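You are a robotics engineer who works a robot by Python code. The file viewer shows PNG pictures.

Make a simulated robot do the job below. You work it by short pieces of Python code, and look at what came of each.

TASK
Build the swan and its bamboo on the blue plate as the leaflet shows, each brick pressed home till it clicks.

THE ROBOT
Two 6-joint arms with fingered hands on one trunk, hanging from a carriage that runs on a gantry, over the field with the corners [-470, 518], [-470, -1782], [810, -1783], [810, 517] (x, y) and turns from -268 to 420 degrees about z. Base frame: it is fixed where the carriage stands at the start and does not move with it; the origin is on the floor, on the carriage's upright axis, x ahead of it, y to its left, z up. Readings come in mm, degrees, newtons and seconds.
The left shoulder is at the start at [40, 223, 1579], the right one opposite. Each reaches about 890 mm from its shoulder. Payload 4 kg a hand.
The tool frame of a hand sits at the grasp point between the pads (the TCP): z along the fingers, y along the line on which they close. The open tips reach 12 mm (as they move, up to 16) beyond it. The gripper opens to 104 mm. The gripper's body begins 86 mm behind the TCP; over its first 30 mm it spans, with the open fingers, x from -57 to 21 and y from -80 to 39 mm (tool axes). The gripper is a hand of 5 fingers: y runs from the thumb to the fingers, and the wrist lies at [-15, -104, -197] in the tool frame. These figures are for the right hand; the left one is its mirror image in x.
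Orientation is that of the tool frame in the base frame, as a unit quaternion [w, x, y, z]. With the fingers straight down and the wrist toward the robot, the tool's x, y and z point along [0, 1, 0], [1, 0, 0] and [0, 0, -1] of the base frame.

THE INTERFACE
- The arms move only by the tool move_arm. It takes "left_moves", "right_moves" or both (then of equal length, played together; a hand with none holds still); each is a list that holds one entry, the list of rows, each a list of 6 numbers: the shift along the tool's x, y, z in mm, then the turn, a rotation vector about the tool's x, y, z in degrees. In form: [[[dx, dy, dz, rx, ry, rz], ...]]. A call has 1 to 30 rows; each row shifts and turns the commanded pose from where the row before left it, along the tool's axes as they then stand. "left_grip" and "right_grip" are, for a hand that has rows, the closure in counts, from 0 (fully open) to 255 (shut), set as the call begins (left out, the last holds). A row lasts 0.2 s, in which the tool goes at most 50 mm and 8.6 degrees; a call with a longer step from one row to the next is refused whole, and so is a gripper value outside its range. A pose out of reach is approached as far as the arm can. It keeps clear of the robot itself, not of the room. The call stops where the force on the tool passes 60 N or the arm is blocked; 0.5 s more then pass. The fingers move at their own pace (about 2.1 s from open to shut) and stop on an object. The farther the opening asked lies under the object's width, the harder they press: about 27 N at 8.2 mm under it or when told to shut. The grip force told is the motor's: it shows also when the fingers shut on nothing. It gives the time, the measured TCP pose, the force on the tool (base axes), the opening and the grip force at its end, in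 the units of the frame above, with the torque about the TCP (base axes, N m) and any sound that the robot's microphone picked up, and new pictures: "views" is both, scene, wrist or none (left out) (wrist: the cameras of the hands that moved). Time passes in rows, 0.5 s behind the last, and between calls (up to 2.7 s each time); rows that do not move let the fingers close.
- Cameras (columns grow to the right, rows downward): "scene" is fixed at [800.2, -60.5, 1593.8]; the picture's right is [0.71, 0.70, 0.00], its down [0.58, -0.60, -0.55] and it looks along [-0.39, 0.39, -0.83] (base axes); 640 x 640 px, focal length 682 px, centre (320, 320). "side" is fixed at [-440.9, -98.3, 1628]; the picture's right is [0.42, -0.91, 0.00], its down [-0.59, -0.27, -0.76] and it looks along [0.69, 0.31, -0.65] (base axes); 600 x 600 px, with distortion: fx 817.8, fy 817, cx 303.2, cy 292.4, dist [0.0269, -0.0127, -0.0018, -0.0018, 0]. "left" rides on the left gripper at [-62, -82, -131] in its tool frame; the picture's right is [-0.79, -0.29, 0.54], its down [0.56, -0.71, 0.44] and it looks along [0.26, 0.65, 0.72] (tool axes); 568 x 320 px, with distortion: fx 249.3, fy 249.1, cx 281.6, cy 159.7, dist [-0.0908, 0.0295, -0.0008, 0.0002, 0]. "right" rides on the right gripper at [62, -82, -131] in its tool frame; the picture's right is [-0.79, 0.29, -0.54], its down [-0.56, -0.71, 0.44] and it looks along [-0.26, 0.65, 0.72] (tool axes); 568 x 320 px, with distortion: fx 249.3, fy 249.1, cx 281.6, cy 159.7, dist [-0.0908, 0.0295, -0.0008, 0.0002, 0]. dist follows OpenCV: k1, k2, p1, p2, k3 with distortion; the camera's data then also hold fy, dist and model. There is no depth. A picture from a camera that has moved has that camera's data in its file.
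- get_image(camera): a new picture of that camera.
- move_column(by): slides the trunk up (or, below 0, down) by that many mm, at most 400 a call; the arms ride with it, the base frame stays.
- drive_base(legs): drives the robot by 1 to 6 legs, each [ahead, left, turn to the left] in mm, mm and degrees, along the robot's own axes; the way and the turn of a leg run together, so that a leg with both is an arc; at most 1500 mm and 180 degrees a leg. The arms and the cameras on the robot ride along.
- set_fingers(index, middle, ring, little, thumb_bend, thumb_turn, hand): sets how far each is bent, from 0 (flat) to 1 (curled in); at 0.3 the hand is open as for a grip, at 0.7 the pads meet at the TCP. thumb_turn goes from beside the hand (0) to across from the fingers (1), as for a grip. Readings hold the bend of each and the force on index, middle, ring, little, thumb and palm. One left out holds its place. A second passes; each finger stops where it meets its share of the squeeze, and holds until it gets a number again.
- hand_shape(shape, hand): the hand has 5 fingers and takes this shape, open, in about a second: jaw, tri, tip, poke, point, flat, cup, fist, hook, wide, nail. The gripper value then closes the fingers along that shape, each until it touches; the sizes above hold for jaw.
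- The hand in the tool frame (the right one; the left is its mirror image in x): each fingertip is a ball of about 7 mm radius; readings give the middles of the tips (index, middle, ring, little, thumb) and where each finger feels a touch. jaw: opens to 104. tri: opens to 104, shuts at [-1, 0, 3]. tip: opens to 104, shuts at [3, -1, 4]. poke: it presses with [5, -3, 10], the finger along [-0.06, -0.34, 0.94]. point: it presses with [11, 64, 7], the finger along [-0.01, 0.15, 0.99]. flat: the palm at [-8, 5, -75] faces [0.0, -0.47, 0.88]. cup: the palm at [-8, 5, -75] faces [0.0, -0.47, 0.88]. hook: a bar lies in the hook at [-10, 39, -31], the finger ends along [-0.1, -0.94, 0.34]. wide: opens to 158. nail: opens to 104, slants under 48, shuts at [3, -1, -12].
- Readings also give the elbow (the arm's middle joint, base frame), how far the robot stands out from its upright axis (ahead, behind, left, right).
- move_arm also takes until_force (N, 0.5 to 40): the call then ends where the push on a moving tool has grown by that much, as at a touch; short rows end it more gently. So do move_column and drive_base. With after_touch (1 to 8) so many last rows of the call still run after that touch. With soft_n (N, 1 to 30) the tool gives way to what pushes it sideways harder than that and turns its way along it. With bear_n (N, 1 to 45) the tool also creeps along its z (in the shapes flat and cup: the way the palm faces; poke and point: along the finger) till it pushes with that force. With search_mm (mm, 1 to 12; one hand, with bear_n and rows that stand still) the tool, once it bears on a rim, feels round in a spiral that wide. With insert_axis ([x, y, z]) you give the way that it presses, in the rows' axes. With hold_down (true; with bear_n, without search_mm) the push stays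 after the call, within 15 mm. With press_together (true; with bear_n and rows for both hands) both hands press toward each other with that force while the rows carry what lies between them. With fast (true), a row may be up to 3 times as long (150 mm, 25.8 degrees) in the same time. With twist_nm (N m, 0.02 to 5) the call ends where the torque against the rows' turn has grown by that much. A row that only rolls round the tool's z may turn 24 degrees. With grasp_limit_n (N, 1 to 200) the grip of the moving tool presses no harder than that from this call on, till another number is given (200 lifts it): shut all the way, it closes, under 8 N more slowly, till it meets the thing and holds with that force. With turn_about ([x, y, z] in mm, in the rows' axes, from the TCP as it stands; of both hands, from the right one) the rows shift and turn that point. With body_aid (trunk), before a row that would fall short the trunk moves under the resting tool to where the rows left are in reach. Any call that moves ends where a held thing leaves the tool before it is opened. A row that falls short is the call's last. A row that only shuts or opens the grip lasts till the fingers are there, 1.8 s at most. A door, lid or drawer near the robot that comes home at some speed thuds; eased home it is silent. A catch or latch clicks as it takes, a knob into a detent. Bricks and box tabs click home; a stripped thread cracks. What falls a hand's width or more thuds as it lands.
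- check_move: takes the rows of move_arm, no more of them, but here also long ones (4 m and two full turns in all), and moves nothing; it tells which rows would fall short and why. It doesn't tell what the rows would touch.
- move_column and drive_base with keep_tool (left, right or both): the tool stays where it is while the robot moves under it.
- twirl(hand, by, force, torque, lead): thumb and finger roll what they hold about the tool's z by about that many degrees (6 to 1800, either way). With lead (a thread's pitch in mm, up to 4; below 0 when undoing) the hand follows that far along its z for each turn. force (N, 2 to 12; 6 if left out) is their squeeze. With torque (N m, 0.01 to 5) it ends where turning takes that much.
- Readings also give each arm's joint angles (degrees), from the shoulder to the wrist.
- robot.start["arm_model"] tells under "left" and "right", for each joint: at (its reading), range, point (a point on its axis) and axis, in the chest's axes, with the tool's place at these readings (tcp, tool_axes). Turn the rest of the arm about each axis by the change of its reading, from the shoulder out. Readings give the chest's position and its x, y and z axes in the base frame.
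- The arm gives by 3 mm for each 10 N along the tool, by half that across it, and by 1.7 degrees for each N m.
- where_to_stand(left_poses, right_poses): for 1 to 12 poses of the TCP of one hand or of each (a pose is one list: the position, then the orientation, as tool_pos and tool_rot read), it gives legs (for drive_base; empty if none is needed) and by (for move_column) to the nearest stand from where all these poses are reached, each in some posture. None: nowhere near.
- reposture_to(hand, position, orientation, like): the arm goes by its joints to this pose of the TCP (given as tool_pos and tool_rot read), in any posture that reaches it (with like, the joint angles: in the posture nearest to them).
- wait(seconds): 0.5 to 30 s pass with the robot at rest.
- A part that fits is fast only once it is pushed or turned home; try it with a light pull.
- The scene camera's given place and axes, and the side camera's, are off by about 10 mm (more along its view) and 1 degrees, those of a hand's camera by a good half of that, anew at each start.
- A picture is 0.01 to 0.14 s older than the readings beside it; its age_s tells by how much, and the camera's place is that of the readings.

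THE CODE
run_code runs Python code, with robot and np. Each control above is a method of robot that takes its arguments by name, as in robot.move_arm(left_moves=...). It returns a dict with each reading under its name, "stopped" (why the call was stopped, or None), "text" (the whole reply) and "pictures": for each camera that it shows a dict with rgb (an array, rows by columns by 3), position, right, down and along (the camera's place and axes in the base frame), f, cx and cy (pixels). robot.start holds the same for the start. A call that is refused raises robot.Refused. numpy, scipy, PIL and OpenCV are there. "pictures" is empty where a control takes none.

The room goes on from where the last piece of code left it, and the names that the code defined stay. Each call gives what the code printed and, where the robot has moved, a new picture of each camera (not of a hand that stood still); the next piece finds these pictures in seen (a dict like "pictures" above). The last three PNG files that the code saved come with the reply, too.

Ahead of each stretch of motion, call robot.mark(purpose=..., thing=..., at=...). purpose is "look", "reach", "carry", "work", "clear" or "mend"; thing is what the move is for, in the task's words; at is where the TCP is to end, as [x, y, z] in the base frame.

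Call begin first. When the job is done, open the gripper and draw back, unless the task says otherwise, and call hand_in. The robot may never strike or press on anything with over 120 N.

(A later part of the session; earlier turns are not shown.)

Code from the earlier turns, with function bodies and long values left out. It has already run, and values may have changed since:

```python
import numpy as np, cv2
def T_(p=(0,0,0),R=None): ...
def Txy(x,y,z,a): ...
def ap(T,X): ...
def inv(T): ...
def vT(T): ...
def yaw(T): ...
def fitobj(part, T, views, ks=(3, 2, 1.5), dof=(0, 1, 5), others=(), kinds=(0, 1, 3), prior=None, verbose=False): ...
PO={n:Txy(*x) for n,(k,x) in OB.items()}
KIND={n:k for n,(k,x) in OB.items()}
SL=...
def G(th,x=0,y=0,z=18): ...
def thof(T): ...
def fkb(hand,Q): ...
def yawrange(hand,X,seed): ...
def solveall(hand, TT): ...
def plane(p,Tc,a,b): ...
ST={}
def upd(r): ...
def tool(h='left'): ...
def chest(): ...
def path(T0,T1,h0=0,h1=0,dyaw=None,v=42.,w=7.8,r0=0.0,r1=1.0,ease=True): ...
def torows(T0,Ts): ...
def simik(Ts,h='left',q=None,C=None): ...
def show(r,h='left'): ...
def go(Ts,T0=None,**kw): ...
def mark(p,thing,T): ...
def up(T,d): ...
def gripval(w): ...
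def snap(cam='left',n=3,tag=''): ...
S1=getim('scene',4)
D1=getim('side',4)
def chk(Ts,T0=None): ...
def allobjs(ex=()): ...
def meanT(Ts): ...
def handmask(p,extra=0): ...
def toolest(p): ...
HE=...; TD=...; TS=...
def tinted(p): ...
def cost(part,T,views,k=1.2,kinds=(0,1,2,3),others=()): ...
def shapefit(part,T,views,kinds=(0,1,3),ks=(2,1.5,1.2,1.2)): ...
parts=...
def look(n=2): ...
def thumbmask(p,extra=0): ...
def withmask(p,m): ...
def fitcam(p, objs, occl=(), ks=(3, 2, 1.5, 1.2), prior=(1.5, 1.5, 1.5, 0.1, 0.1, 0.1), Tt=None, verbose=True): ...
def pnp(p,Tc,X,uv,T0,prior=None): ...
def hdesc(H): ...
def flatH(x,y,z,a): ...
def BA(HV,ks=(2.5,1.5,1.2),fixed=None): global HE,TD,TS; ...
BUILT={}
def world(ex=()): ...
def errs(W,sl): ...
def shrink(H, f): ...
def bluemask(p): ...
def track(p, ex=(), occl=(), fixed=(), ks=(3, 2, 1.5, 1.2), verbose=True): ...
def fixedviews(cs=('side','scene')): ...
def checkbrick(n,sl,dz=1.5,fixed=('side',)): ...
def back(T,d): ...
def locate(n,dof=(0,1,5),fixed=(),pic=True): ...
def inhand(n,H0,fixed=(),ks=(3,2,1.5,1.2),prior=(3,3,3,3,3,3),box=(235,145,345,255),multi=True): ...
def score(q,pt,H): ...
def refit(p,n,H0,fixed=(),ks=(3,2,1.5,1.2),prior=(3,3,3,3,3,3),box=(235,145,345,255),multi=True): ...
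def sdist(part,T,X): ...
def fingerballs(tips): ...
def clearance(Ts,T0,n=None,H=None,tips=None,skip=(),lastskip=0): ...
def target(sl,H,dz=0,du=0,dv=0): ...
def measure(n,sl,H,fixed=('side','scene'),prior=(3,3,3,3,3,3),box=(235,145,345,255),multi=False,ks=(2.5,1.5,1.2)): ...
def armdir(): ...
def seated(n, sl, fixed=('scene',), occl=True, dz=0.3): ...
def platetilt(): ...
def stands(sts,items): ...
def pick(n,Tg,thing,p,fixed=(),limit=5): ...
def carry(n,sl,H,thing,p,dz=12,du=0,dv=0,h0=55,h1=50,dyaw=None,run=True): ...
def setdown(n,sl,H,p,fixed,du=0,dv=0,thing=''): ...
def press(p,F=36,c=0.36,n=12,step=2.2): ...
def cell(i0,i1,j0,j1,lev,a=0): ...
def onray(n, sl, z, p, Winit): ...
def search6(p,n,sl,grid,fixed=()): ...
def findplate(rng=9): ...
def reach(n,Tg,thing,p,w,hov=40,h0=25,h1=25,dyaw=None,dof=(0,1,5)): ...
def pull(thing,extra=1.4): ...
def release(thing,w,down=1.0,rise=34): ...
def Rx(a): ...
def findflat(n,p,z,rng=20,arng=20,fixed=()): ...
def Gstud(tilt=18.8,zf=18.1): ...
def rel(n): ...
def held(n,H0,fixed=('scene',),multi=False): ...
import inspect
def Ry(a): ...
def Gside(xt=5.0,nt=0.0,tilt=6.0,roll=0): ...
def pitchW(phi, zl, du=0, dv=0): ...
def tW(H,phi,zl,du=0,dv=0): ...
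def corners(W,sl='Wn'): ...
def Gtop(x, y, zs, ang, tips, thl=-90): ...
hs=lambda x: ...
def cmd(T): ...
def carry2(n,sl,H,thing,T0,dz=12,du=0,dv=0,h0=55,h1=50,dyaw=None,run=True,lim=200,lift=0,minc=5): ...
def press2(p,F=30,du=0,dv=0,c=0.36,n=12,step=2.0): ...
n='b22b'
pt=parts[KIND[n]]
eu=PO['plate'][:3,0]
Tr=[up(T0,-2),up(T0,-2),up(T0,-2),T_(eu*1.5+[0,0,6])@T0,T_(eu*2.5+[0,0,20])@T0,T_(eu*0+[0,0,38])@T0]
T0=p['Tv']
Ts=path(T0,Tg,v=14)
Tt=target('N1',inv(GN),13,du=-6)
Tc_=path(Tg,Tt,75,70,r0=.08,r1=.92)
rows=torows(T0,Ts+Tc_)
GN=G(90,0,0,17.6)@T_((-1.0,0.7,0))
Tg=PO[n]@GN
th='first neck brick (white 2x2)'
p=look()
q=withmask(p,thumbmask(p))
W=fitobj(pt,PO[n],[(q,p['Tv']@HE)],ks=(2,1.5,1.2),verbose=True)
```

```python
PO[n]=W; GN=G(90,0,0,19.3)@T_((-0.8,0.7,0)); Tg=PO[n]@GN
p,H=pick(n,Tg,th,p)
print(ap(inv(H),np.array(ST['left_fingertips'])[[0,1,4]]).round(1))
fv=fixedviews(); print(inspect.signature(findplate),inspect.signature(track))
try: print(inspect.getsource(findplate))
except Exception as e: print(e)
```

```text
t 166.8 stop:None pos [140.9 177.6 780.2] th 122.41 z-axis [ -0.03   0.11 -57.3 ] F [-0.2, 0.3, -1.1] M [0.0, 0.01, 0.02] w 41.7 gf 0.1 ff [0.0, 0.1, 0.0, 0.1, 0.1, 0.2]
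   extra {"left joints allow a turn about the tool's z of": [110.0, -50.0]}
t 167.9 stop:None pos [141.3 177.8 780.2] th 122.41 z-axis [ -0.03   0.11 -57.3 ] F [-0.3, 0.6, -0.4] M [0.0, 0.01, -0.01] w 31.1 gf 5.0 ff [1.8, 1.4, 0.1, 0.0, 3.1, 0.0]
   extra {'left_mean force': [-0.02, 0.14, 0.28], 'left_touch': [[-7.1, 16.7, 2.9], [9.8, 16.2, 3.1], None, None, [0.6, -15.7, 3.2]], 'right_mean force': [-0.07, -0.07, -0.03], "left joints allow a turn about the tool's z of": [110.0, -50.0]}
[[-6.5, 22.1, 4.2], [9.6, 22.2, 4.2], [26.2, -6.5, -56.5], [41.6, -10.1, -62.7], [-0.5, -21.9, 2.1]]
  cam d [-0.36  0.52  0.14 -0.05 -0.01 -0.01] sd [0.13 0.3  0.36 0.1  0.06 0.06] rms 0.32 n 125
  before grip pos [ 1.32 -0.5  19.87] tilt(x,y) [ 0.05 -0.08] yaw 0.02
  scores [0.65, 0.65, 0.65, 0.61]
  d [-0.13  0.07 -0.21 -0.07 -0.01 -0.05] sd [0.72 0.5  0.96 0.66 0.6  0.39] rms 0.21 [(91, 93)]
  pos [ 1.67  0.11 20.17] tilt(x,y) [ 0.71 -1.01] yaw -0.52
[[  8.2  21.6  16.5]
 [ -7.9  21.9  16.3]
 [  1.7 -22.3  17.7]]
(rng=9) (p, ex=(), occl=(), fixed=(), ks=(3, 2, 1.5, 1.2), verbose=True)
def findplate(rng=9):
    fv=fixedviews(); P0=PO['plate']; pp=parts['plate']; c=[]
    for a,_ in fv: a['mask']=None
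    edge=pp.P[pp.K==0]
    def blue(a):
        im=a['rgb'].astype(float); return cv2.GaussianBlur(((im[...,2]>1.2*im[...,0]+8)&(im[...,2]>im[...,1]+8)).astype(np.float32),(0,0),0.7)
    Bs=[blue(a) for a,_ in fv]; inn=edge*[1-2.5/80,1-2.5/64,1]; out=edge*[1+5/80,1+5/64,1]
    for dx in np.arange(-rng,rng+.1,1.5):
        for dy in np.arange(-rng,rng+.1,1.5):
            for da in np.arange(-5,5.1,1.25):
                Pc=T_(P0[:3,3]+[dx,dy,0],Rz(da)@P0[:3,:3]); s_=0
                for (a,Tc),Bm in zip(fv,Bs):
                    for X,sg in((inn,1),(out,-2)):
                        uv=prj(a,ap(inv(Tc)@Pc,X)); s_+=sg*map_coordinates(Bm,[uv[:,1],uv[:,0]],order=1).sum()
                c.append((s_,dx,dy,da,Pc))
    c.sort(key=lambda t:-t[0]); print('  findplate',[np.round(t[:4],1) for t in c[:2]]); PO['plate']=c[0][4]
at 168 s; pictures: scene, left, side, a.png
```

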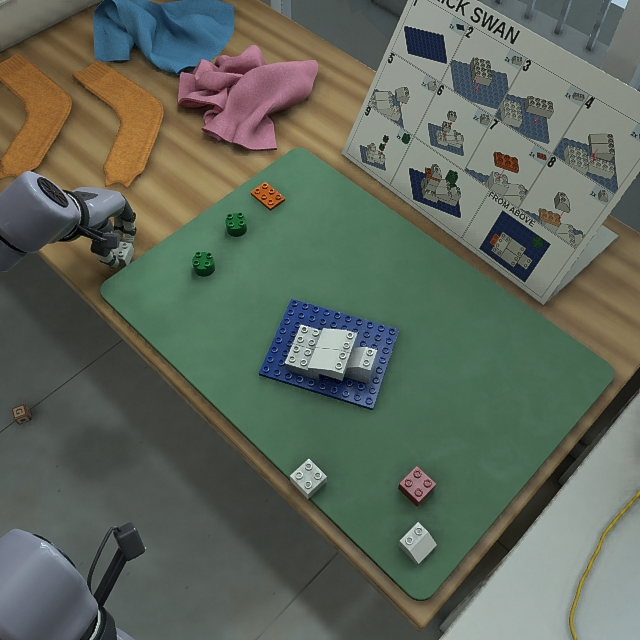

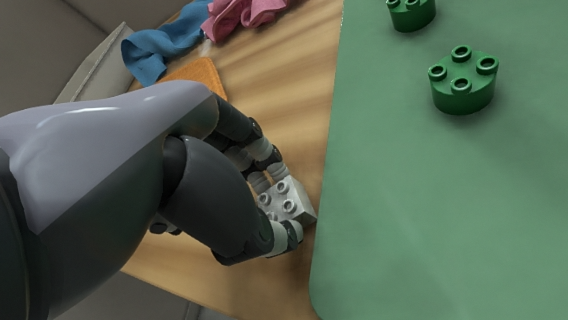

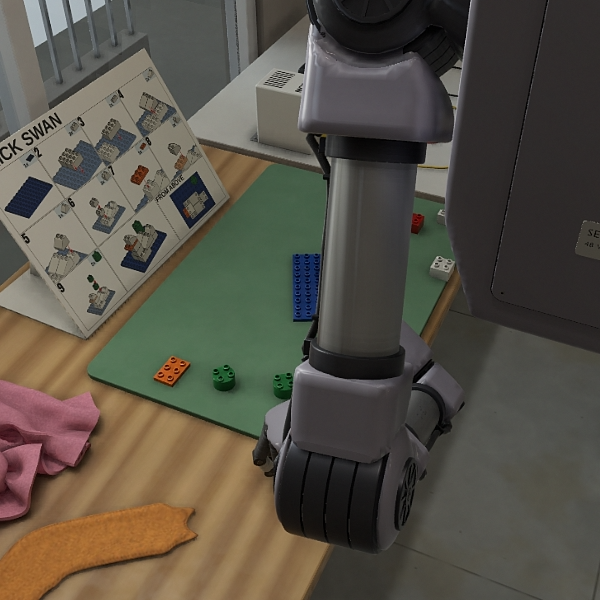

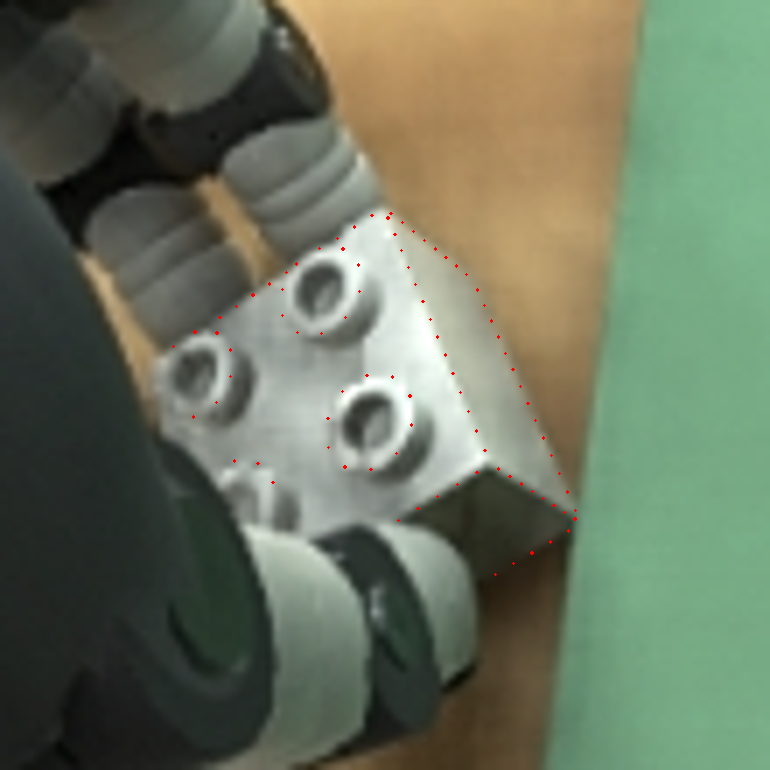

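```python
fv=fixedviews()
def plateonly(views):
    oth=[(parts[KIND[v]],PO['plate']@SL[k]) for k,v in BUILT.items()]
    Pn=fitobj(parts['plate'],PO['plate'],views,ks=(3,2,1.5,1.2),others=oth,verbose=True); PO['plate']=Pn; print('  plate',Pn[:3,3],yaw(Pn))
plateonly([fv[1]])
T0=p['Tv']; H=shrink(H,0.7)
Tt=target('N1',H,14,du=-6); T1=up(T0,17)
Ts=[up(T0,7),T1]+path(T1,Tt,45,55,r0=0.08,r1=0.92); clearance(Ts,T0,n,H)
print(np.array([np.r_[T[:3,3],thof(T)] for T in Ts]).round(1)); ok=chk(Ts,T0)
```

```text
d [-0.1  -0.26 -0.04] sd [0.08 0.08 0.07] rms 0.28 [(760, 787)]
  plate [485.95 275.71 770.45] 25.472905236343045
  clearance (fingers, load): {'b23a': (18.7, 9.5), 'b23b': (20.3, 9.5), 's23a': (19.7, 8.8), 's23b': (21.1, 8.8)}
[[140.  178.4 787.5 122.4]
 [140.  178.4 797.5 122.4]
 [151.1 180.7 812.4 122.3]
 [186.  188.  828.  121.7]
 [222.8 195.6 838.2 120.7]
 [260.3 203.5 845.7 119.7]
 [298.1 211.3 851.1 118.7]
 [336.1 219.3 854.8 117.7]
 [374.2 227.2 856.2 116.6]
 [412.3 235.2 854.4 115.7]
 [449.1 242.9 845.  115. ]
 [460.  245.1 830.2 114.9]]
  rows 12 every row is in reach
  ik: end [ 12.   2.  68. -32. -95. 116.] err 0.0 step 9 margin 12 q6min 85
at 168 s; pictures: scene, side
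```

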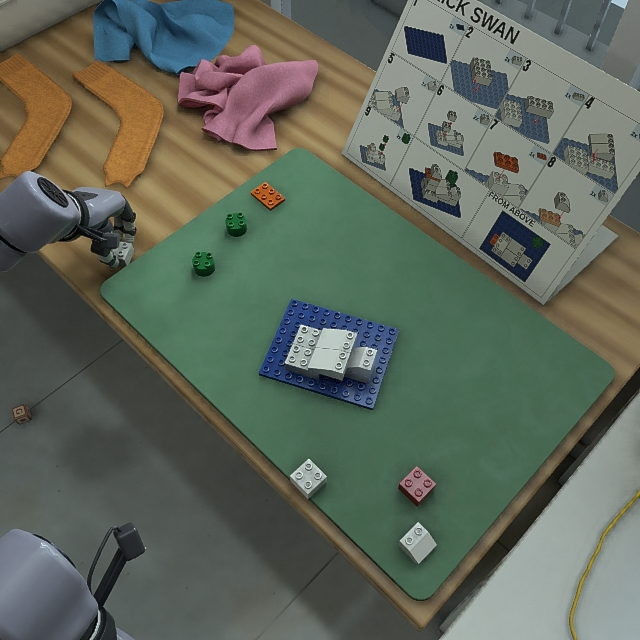

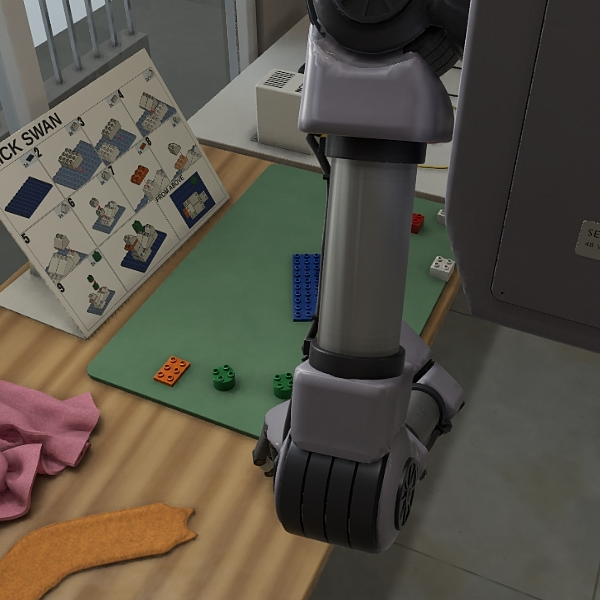

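```python
N=len(Ts)-2; Ts2=Ts[:2]+[T_((0,22*np.sin(np.pi*((k+1)/N)**0.6),0))@T for k,T in enumerate(Ts[2:])]
clearance(Ts2,T0,n,H)
if chk(Ts2,T0):
    mark('carry',th,target('N1',H)); go(Ts2,T0,grasp_limit_n=200); print(ST['left_fingertips'])
    p,Hn,W=measure(n,'N1',H,fixed=('side',))
```

```text
clearance (fingers, load): {'b23a': (18.7, 9.5), 'b23b': (20.3, 9.5), 's23a': (19.7, 8.8), 's23b': (21.1, 8.8)}
  rows 12 every row is in reach
  ik: end [ 12.   2.  68. -32. -95. 116.] err 0.0 step 9 margin 12 q6min 85
t 170.8 stop:None pos [461.3 246.3 829.5] th 115.07 z-axis [ -0.01   0.58 -57.3 ] F [-0.4, -0.2, 0.8] M [0.02, 0.01, 0.0] w 24.9 gf 26.5 ff [12.9, 11.9, 0.0, 0.0, 24.7, 0.0]
   extra {'left_touch': [[-6.3, 15.9, 3.1], [9.2, 16.1, 3.5], None, None, [1.0, -15.1, 1.5]], "left joints allow a turn about the tool's z of": [270.0, -60.0]}
[[-7.3, 19.7, 2.9], [10.1, 21.3, 2.8], [26.6, -5.4, -66.2], [43.6, -7.2, -69.7], [0.5, -20.1, 1.9]]
  track tool [ 0.94  0.25  0.61  0.01 -0.13  0.01] plate [-0.03 -0.   -0.01] rms 0.27 n 1759 [485.92 275.71] 25.46
  d [ 0.24 -0.05  1.13  0.41 -0.36 -0.84] sd [0.33 0.27 0.32 0.73 0.67 0.39] rms 0.45 [(93, 93), (65, 117)]
  u -2.97 v 0.37 z 14.65 yaw -0.83 tilt(u,v) -0.36 0.10 | pos [ 1.41  0.04 19.04] tilt(x,y) [ 0.   -0.49] yaw 0.31
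at 171 s; pictures: scene, left, side, a.png
```

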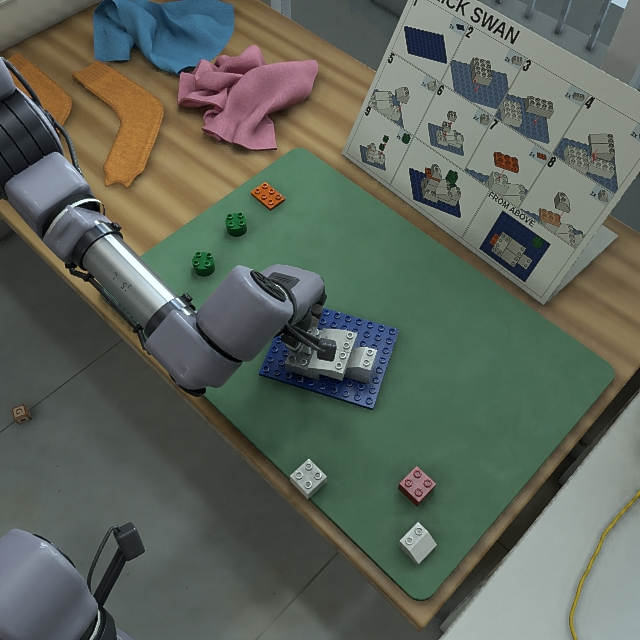

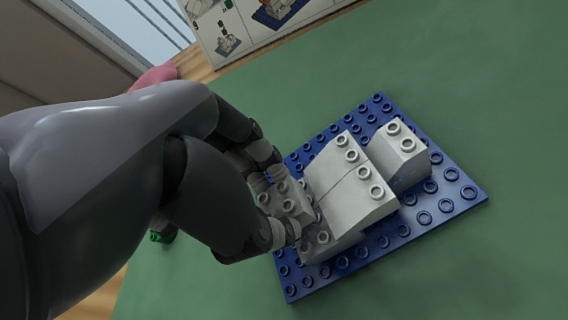

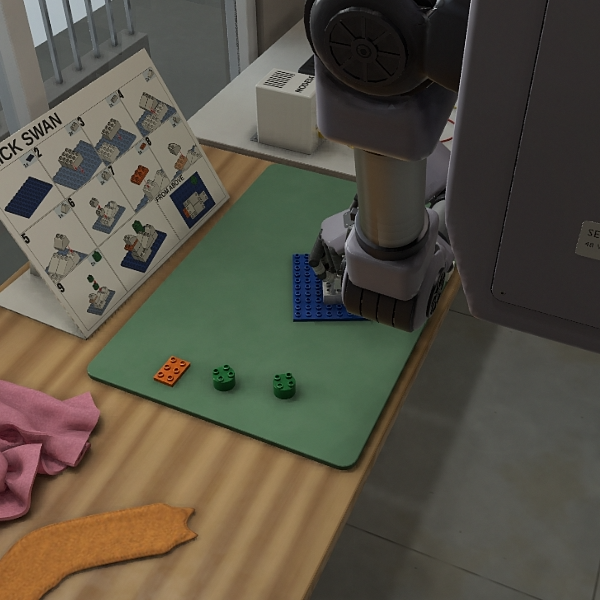

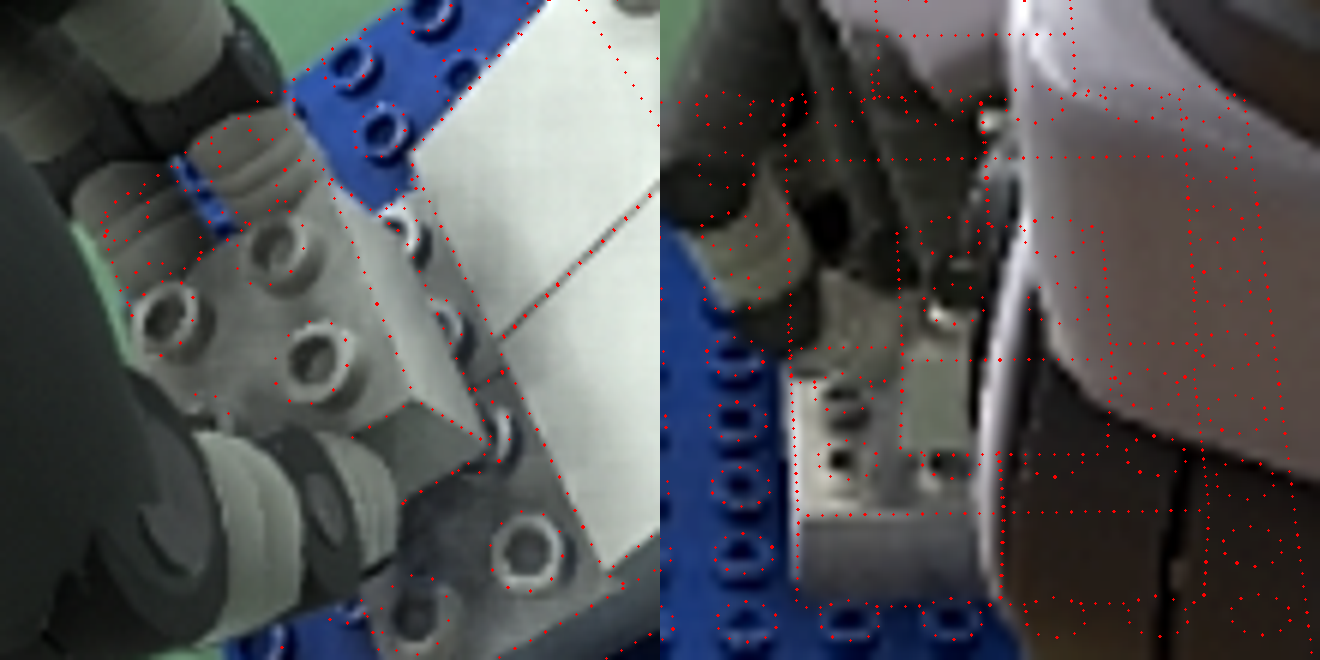

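```python
p,Hn,W=measure(n,'N1',meanT([H,Hn]),fixed=(),prior=(1.2,1.2,1.2,2,2,2)); H=shrink(Hn,0.7)
p,Hn,W,ok=setdown(n,'N1',H,p,(),du=-1.3,thing=th); print(ok, errs(p['Tv']@H,'N1'))
```

```text
track tool [ 0.95  0.26  0.6   0.01 -0.13  0.01] plate [ 0.  0. -0.] rms 0.27 n 1764 [485.93 275.72] 25.46
  d [-0.49  0.09 -0.28 -0.53 -0.05 -0.15] sd [0.41 0.36 0.61 0.64 0.57 0.37] rms 0.32 [(94, 94)]
  u -3.47 v 0.74 z 13.79 yaw -0.55 tilt(u,v) 0.07 0.71 | pos [ 1.92  0.4  19.88] tilt(x,y) [ 0.43 -1.1 ] yaw 0.04
t 171.8 stop:None pos [464.8 247.  821.8] th 115.54 z-axis [ -0.09   0.92 -57.29] F [0.1, 0.1, 0.1] M [0.01, -0.02, 0.02] w 24.9 gf 27.0 ff [12.9, 12.0, 0.0, 0.0, 24.7, 0.0]
   extra {'left_touch': [[-7.3, 15.7, 3.0], [9.8, 16.0, 3.3], None, None, [1.1, -15.2, 1.5]], "left joints allow a turn about the tool's z of": [270.0, -60.0]}
  track tool [ 0.41  0.51  0.53 -0.01 -0.04 -0.01] plate [-0.   -0.01  0.02] rms 0.27 n 1708 [485.93 275.71] 25.48
  d [-0.63  0.37 -0.88 -0.41  0.29 -0.28] sd [0.7  0.6  1.01 0.8  0.75 0.49] rms 0.31 [(89, 95)]
  u -1.79 v 1.09 z 5.59 yaw -0.33 tilt(u,v) 0.44 0.19 | pos [ 2.31  1.07 20.77] tilt(x,y) [ 0.74 -1.02] yaw 0.32
t 173.9 stop:stopped in row 8 (left hand): the force on the tool changed by as much as was asked; the commanded pose now lies on the row's line, as far along as the tool got pos [464.  246.5 818. ] th 115.43 z-axis [ -0.06   0.81 -57.29] F [0.4, 0.3, -0.9] M [0.0, 0.0, -0.03] w 25.0 gf 27.2 ff [13.0, 11.4, 0.1, 0.0, 24.3, 0.0]
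   extra {'left_touch': [[-7.1, 16.9, 4.3], [9.7, 16.2, 3.1], None, None, [-0.2, -15.5, 2.3]], "left joints allow a turn about the tool's z of": [270.0, -60.0], 'stopped in row 8 (left hand)': "the force on the tool changed by as much as was asked; the commanded pose now lies on the row's line, as far along as the tool got"}
  track tool [ 0.83  0.44  0.27  0.01 -0.07  0.  ] plate [-0.72 -1.29  0.76] rms 0.27 n 1700 [485.2  274.41] 26.24
  d [ 1.03 -0.06  0.52 -0.85  0.46  0.37] sd [0.9  0.73 1.16 0.94 1.03 0.61] rms 0.32 [(71, 76)]
  u 0.16 v 0.17 z 2.66 yaw -0.67 tilt(u,v) 0.77 0.26 | pos [ 1.14  0.37 19.81] tilt(x,y) [ 1.09 -1.1 ] yaw -0.17
True u -0.59 v 0.29 z 2.58 yaw -0.89 tilt(u,v) -0.03 -0.06
at 174 s; pictures: scene, left, side, a.png
```

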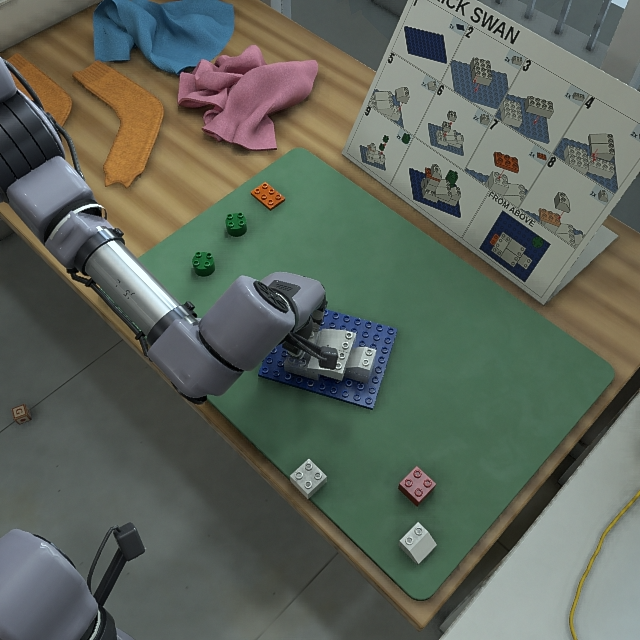

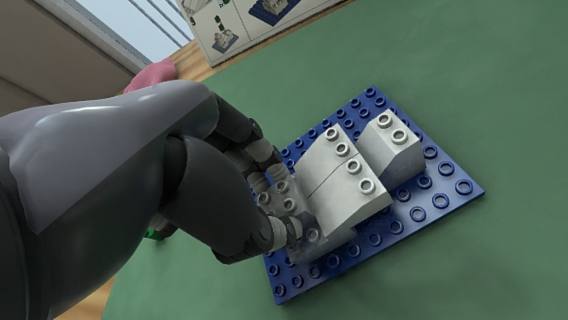

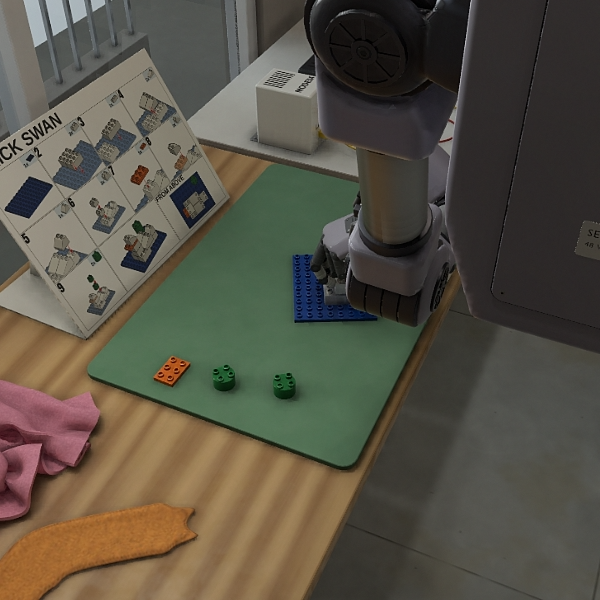

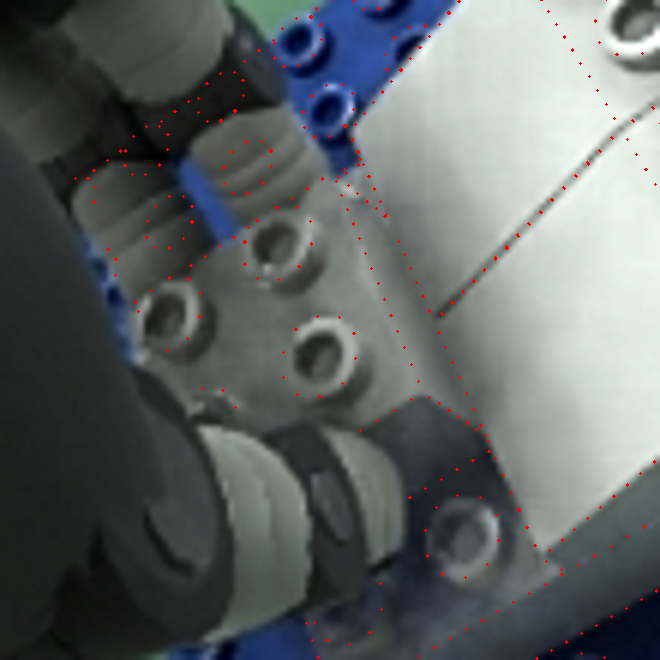

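```python
r=press2(p,30)
p,W=seated(n,'N1',fixed=(),dz=0.3)
```

```text
t 177.1 stop:stopped in row 13 (left hand): the force on the tool changed by as much as was asked; the commanded pose now lies on the row's line, as far along as the tool got pos [462.9 246.7 812.1] th 115.55 z-axis [  0.38   0.91 -57.29] F [-0.4, -0.7, 5.9] M [0.01, 0.03, -0.01] w 25.8 gf 26.5 ff [12.0, 12.0, 0.0, 0.0, 25.1, 0.1]
   extra {'left_touch': [[-6.9, 14.4, 2.9], [10.6, 15.9, 2.5], None, None, [1.6, -16.1, 2.2]], "left joints allow a turn about the tool's z of": [270.0, -60.0], 'heard': 'click', 'stopped in row 13 (left hand)': "the force on the tool changed by as much as was asked; the commanded pose now lies on the row's line, as far along as the tool got"}
[[-6.7, 19.5, 2.9], [9.5, 19.1, 3.1], [27.3, -3.5, -66.3], [43.1, -7.0, -70.0], [1.4, -21.3, 2.6]]
HEARD click
  track tool [ 0.81  0.52 -0.06  0.17 -0.04 -0.01] plate [-0.51 -0.82 -0.11] rms 0.32 n 1566 [484.69 273.59] 26.13
  d [ 0.27 -0.3  -0.23 -0.29 -0.24 -0.23] sd [0.89 0.7  1.08 0.92 1.02 0.63] rms 0.30 [(67, 72)]
  u 0.11 v -0.39 z 0.07 yaw -0.23 tilt(u,v) -0.09 0.37 | pos [ 1.23 -1.55 16.4 ] tilt(x,y) [ 0.69 -1.07] yaw -0.29
at 177 s; pictures: scene, left, side, a.png
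```

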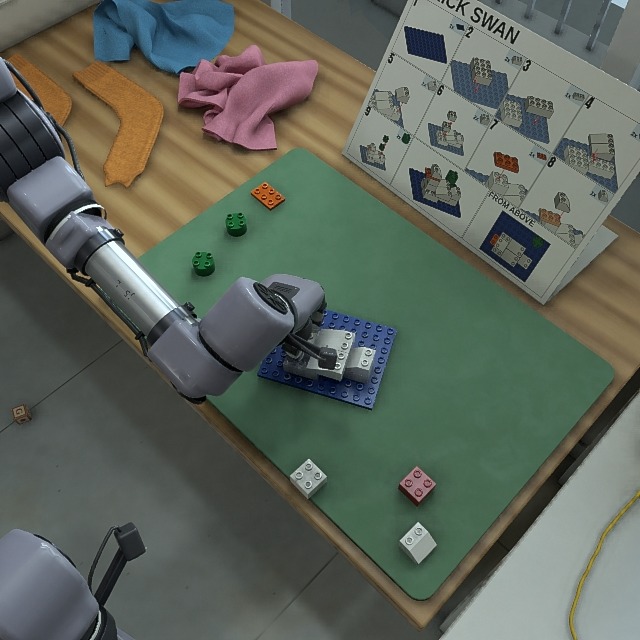

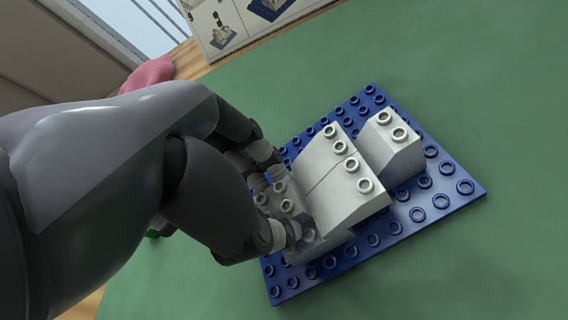

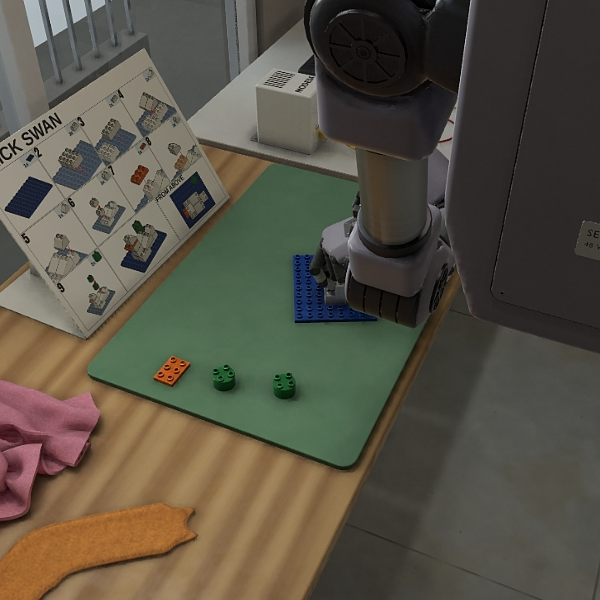

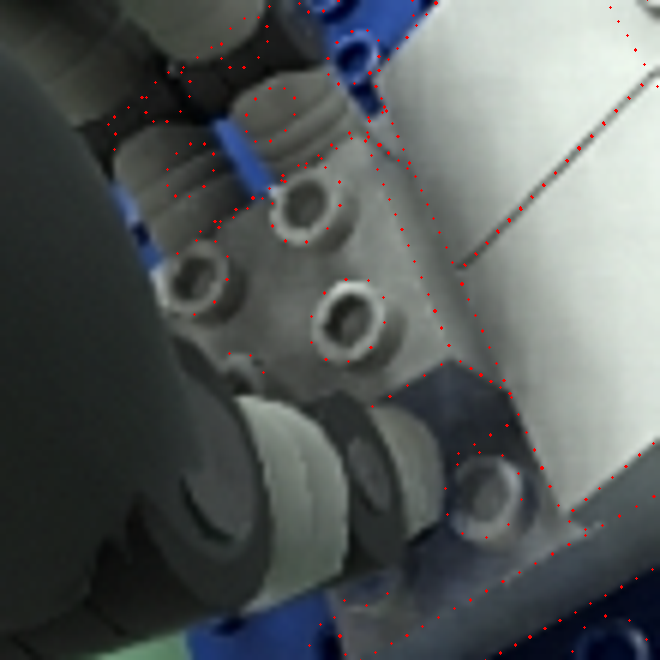

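```python
BUILT['N1']='b22b'
f=pull(th); print('pull',f)
def leave(thing,w,n2,Tg,thing2,down=1.8,rise=22,hov=36,h0=25,h1=30,dyaw=None,side=(0,0,0),skip=(),run=True,loc=True):
    global p,W
    T0=tool(); s=np.array(side,float)
    Tr=[up(T0,-down),up(T0,-down),T_(s*.4+[0,0,3])@T0,T_(s+[0,0,rise*.55])@T0,T_(s+[0,0,rise])@T0]
    Ts=path(Tr[-1],back(Tg,hov),h0,h1,dyaw=dyaw); clearance(Ts,Tr[-1],tips=[[-8,w/2+7,4],[10,w/2+7,4],0,0,[0,-w/2-7,3]],skip=skip)
    if chk(Tr+Ts,T0) and run:
        mark('clear',thing,Tr[-1]); go(Tr,T0,left_grip=gripval(w))
        mark('reach',thing2,Tg); go(Ts,Tr[-1]); print(ST['left_fingertips'],ST['left_joint angles'])
        if loc: p,W=locate(n2,dof=(0,1,5),fixed=[(S1,TS),(D1,TD)]); print(W[:3,3],yaw(W),PO[n2][:3,3],yaw(PO[n2]))
if f<-0.3:
    n='b22a'; pt=parts[KIND[n]]; GN=G(0,0,0,17.5)@T_((-0.8,0.7,0)); th2='second neck brick (white 2x2)'
    leave(th,46,n,PO[n]@GN,th2,h0=45,h1=40)
```

```text
t 178.1 stop:None pos [462.3 245.8 814. ] th 115.77 z-axis [ -0.02   0.58 -57.3 ] F [-0.3, -1.2, -1.8] M [0.03, 0.04, -0.02] w 25.7 gf 27.1 ff [12.0, 11.7, 0.0, 0.0, 23.9, 0.0]
   extra {'left_mean force': [0.31, 0.25, -0.85], 'left_touch': [[-7.4, 15.2, 2.7], [9.8, 14.8, 1.4], None, None, [1.3, -16.1, 2.3]], 'right_mean force': [-0.06, 0.42, 0.23], "left joints allow a turn about the tool's z of": [270.0, -60.0]}
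pull -0.85
  clearance (fingers, load): {}
  rows 22 every row is in reach
  ik: end [ 11.   1.  74.   2. -48.  -1.] err 0.0 step 10 margin 18 q6min 48
t 179.6 stop:None pos [462.5 245.5 835.1] th 115.77 z-axis [  0.1    0.61 -57.3 ] F [0.8, 0.2, 0.4] M [0.03, -0.03, -0.01] w 46.8 gf 0.1 ff [0.0, 0.1, 0.0, 0.0, 0.1, 0.0]
   extra {"left joints allow a turn about the tool's z of": [280.0, -60.0]}
t 183.4 stop:None pos [592.7 124.4 822.7] th -0.89 z-axis [  0.08   0.4  -57.3 ] F [0.5, 0.0, 1.0] M [-0.01, -0.04, 0.0] w 47.0 gf 0.0 ff [0.0, 0.0, 0.0, 0.1, 0.0, 0.1]
   extra {"left joints allow a turn about the tool's z of": [80.0, -90.0]}
[[-9.3, 29.7, 4.2], [9.9, 30.3, 4.3], [25.9, -7.8, -55.6], [42.1, -10.3, -62.2], [0.6, -31.1, 2.7]] [11.2, 0.7, 0.0, 73.4, 1.0, -47.5, -1.2]
  cam d [ 0.53 -0.65  0.82  0.06  0.01 -0.09] sd [0.23 0.17 0.41 0.12 0.06 0.15] rms 0.30 n 156
  d [ 0.06  0.08 -0.74] sd [0.08 0.07 0.3 ] rms 0.21 [(116, 120), (141, 148), (137, 140)]
  in tool: pos [ 1.96 -1.27 52.79] tilt(x,y) [-0.4  -0.01] yaw 0.66
[592.9  125.95 770.45] -1.6569785208082062 [592.84 125.87 770.45] -0.9127525656291419
at 183 s; pictures: scene, left, side, a.png
```

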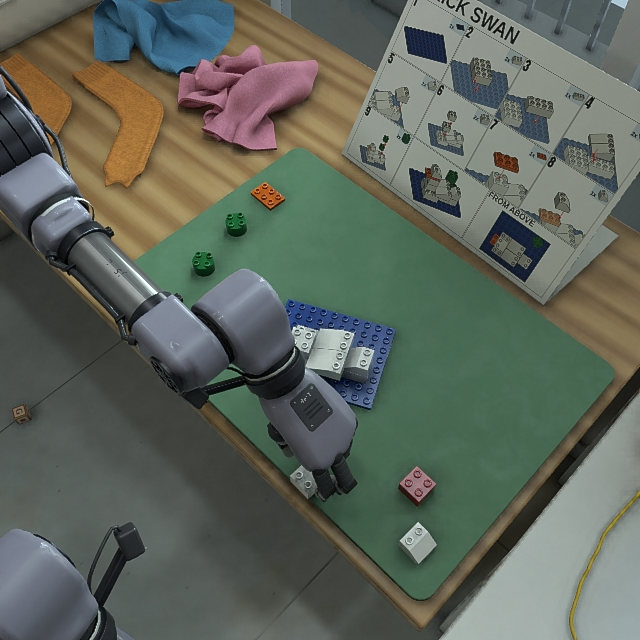

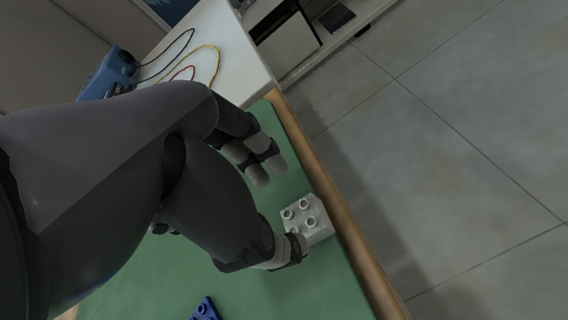

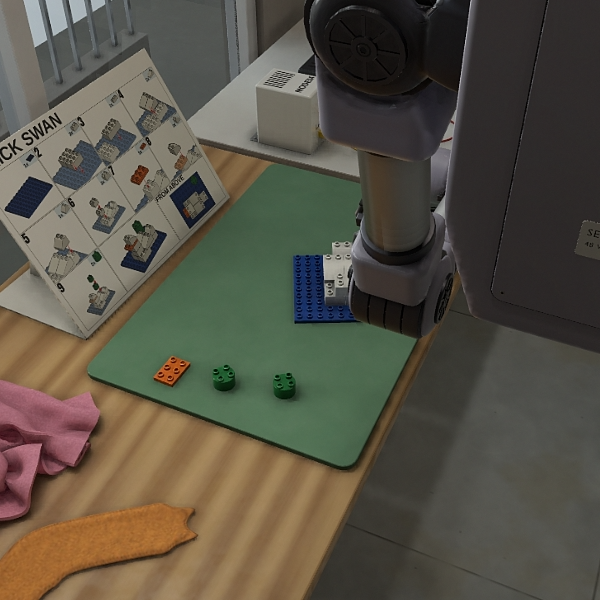

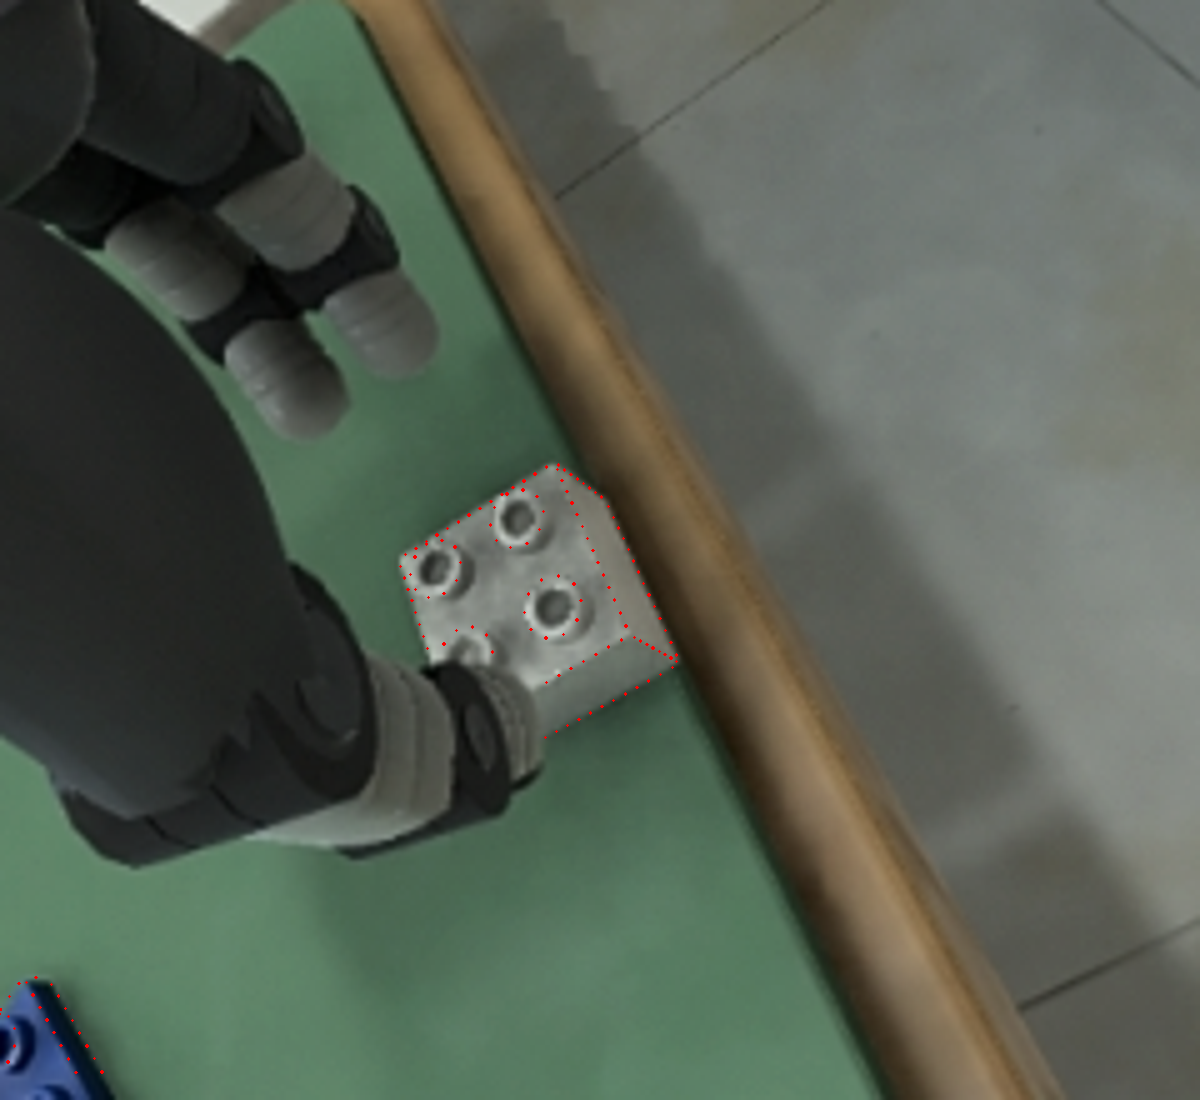

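```python
fv=fixedviews(); 
def bm(a):
    b=dict(a); return b
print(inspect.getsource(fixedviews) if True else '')
PO[n]=W; th=th2
plateonly(fv)
p['Tv']=fitcam(p,world(()),prior=(1,1,1,.15,.15,.15))
p,H=pick(n,PO[n]@GN,th,p)
print(ap(inv(H),np.array(ST['left_fingertips'])[[0,1,4]]).round(1))
```

```text
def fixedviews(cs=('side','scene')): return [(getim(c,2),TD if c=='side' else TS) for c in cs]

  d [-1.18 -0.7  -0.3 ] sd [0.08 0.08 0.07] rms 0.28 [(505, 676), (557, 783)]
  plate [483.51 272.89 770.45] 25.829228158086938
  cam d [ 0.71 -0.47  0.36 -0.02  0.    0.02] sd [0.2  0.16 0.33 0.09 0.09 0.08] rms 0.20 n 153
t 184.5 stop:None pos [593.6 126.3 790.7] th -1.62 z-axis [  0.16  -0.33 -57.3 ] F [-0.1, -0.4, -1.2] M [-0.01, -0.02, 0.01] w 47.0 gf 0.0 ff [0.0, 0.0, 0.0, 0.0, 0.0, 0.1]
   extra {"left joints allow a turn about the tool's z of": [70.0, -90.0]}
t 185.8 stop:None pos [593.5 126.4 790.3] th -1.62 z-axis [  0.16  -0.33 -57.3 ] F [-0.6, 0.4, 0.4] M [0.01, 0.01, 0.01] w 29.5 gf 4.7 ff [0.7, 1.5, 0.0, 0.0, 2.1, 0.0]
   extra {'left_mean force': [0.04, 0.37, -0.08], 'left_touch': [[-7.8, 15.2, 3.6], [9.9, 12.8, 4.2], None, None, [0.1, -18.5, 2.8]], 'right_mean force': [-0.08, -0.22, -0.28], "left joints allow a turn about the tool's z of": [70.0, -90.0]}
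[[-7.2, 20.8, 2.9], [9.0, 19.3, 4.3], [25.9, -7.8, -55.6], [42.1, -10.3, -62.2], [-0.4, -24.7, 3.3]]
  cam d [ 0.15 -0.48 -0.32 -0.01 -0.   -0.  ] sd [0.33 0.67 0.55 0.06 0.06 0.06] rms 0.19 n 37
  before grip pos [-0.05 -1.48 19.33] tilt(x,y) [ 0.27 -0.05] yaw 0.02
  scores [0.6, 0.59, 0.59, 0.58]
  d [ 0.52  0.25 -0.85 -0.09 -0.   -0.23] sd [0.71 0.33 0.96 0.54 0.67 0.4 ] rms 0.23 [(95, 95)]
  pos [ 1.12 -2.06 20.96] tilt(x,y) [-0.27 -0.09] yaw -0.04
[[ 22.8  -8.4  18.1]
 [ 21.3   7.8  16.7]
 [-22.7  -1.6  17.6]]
at 186 s; pictures: scene, left, side, a.png
```

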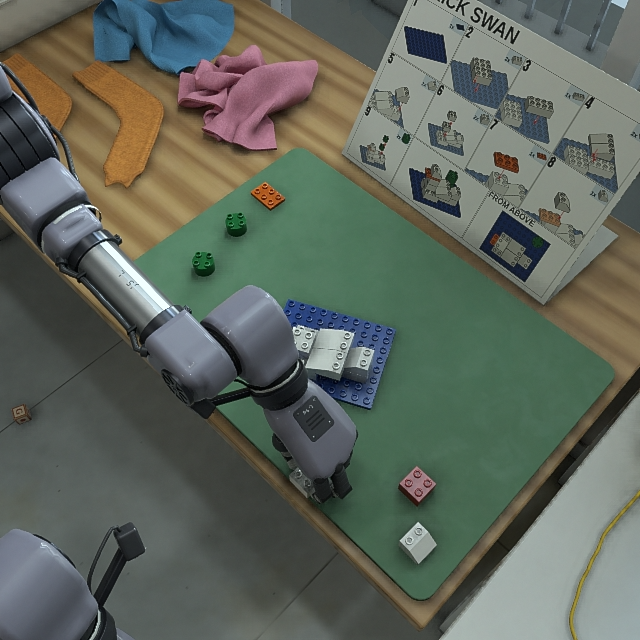

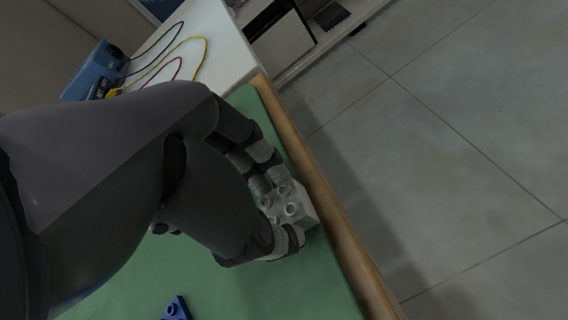

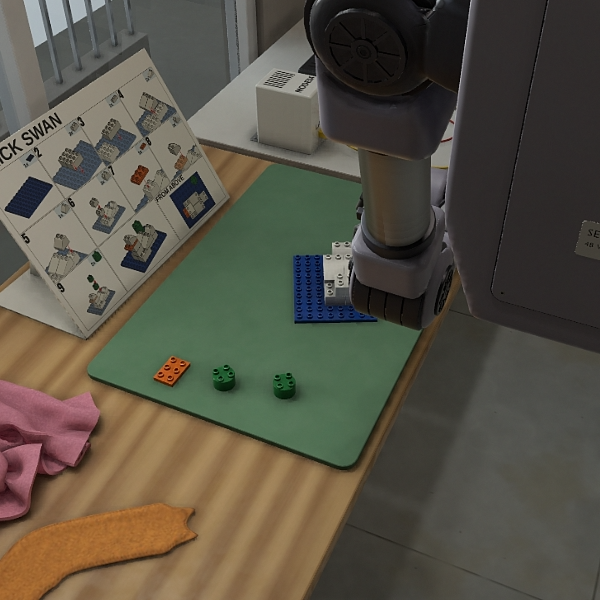

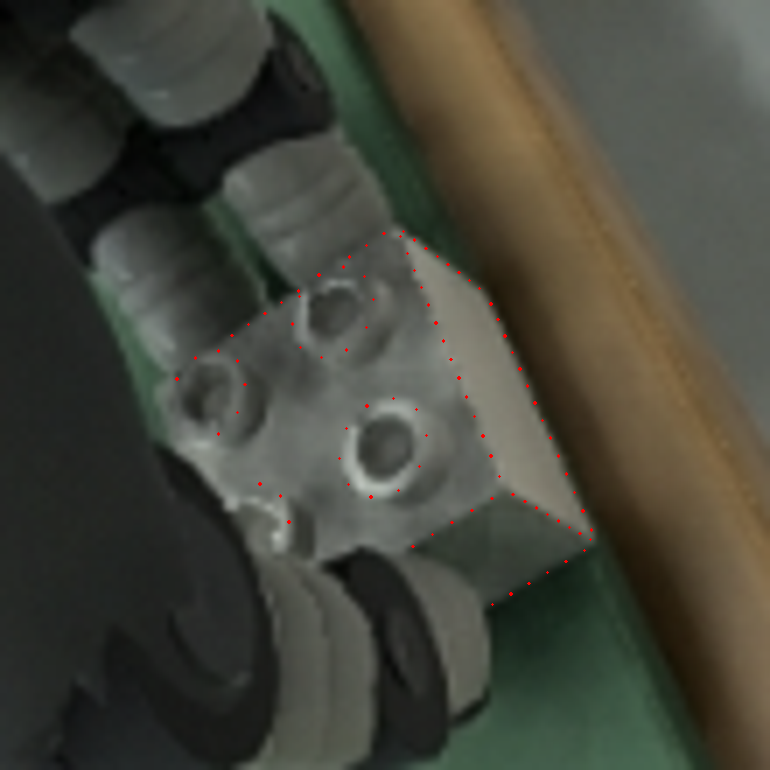

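```python
H0=inv(p['Tv'])@PO[n]; H=meanT([H,H0]); H=shrink(H,0.7); print(hdesc(H))
if carry2(n,'N2',H,th,p['Tv'],dz=14,h0=75,h1=45,lift=5):
    p,Hn,W=measure(n,'N2',H,fixed=('side',))
```

```text
pos [ 0.54 -1.76 20.14] tilt(x,y) [-0.   -0.05] yaw -0.01
  clearance (fingers, load): {'b22b': (19.7, 10.0)}
  rows 8 every row is in reach
  ik: end [-11.  14.  97.  -7. -54.  35.] err 0.0 step 10 margin 24 q6min 42
t 188.0 stop:None pos [462.3 245.2 852. ] th 25.73 z-axis [  0.    0.  -57.3] F [0.4, 0.3, -1.0] M [0.02, 0.01, 0.02] w 23.0 gf 26.9 ff [12.6, 14.0, 0.0, 0.0, 26.5, 0.1]
   extra {'left_touch': [[-6.7, 15.3, 4.3], [10.0, 14.9, 4.2], None, None, [-0.3, -16.0, 2.8]], "left joints allow a turn about the tool's z of": [170.0, -140.0]}
[[-6.5, 20.9, 3.8], [9.0, 19.3, 4.3], [27.1, -4.1, -65.6], [43.0, -8.3, -70.0], [-0.8, -20.8, 1.5]]
  track tool [ 0.69 -0.12  0.45  0.   -0.03  0.11] plate [ 0.01  0.01 -0.04] rms 0.24 n 1496 [483.52 272.9 ] 25.79
  d [ 0.99  1.35 -0.35  0.35  0.23  1.65] sd [0.39 0.44 0.67 0.7  0.7  0.46] rms 0.35 [(84, 91), (35, 140)]
  u 2.25 v 0.61 z 16.36 yaw 1.57 tilt(u,v) -0.06 -0.40 | pos [ 1.33 -0.29 20.5 ] tilt(x,y) [ 0.42 -0.11] yaw -1.66
at 188 s; pictures: scene, left, side, a.png
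```

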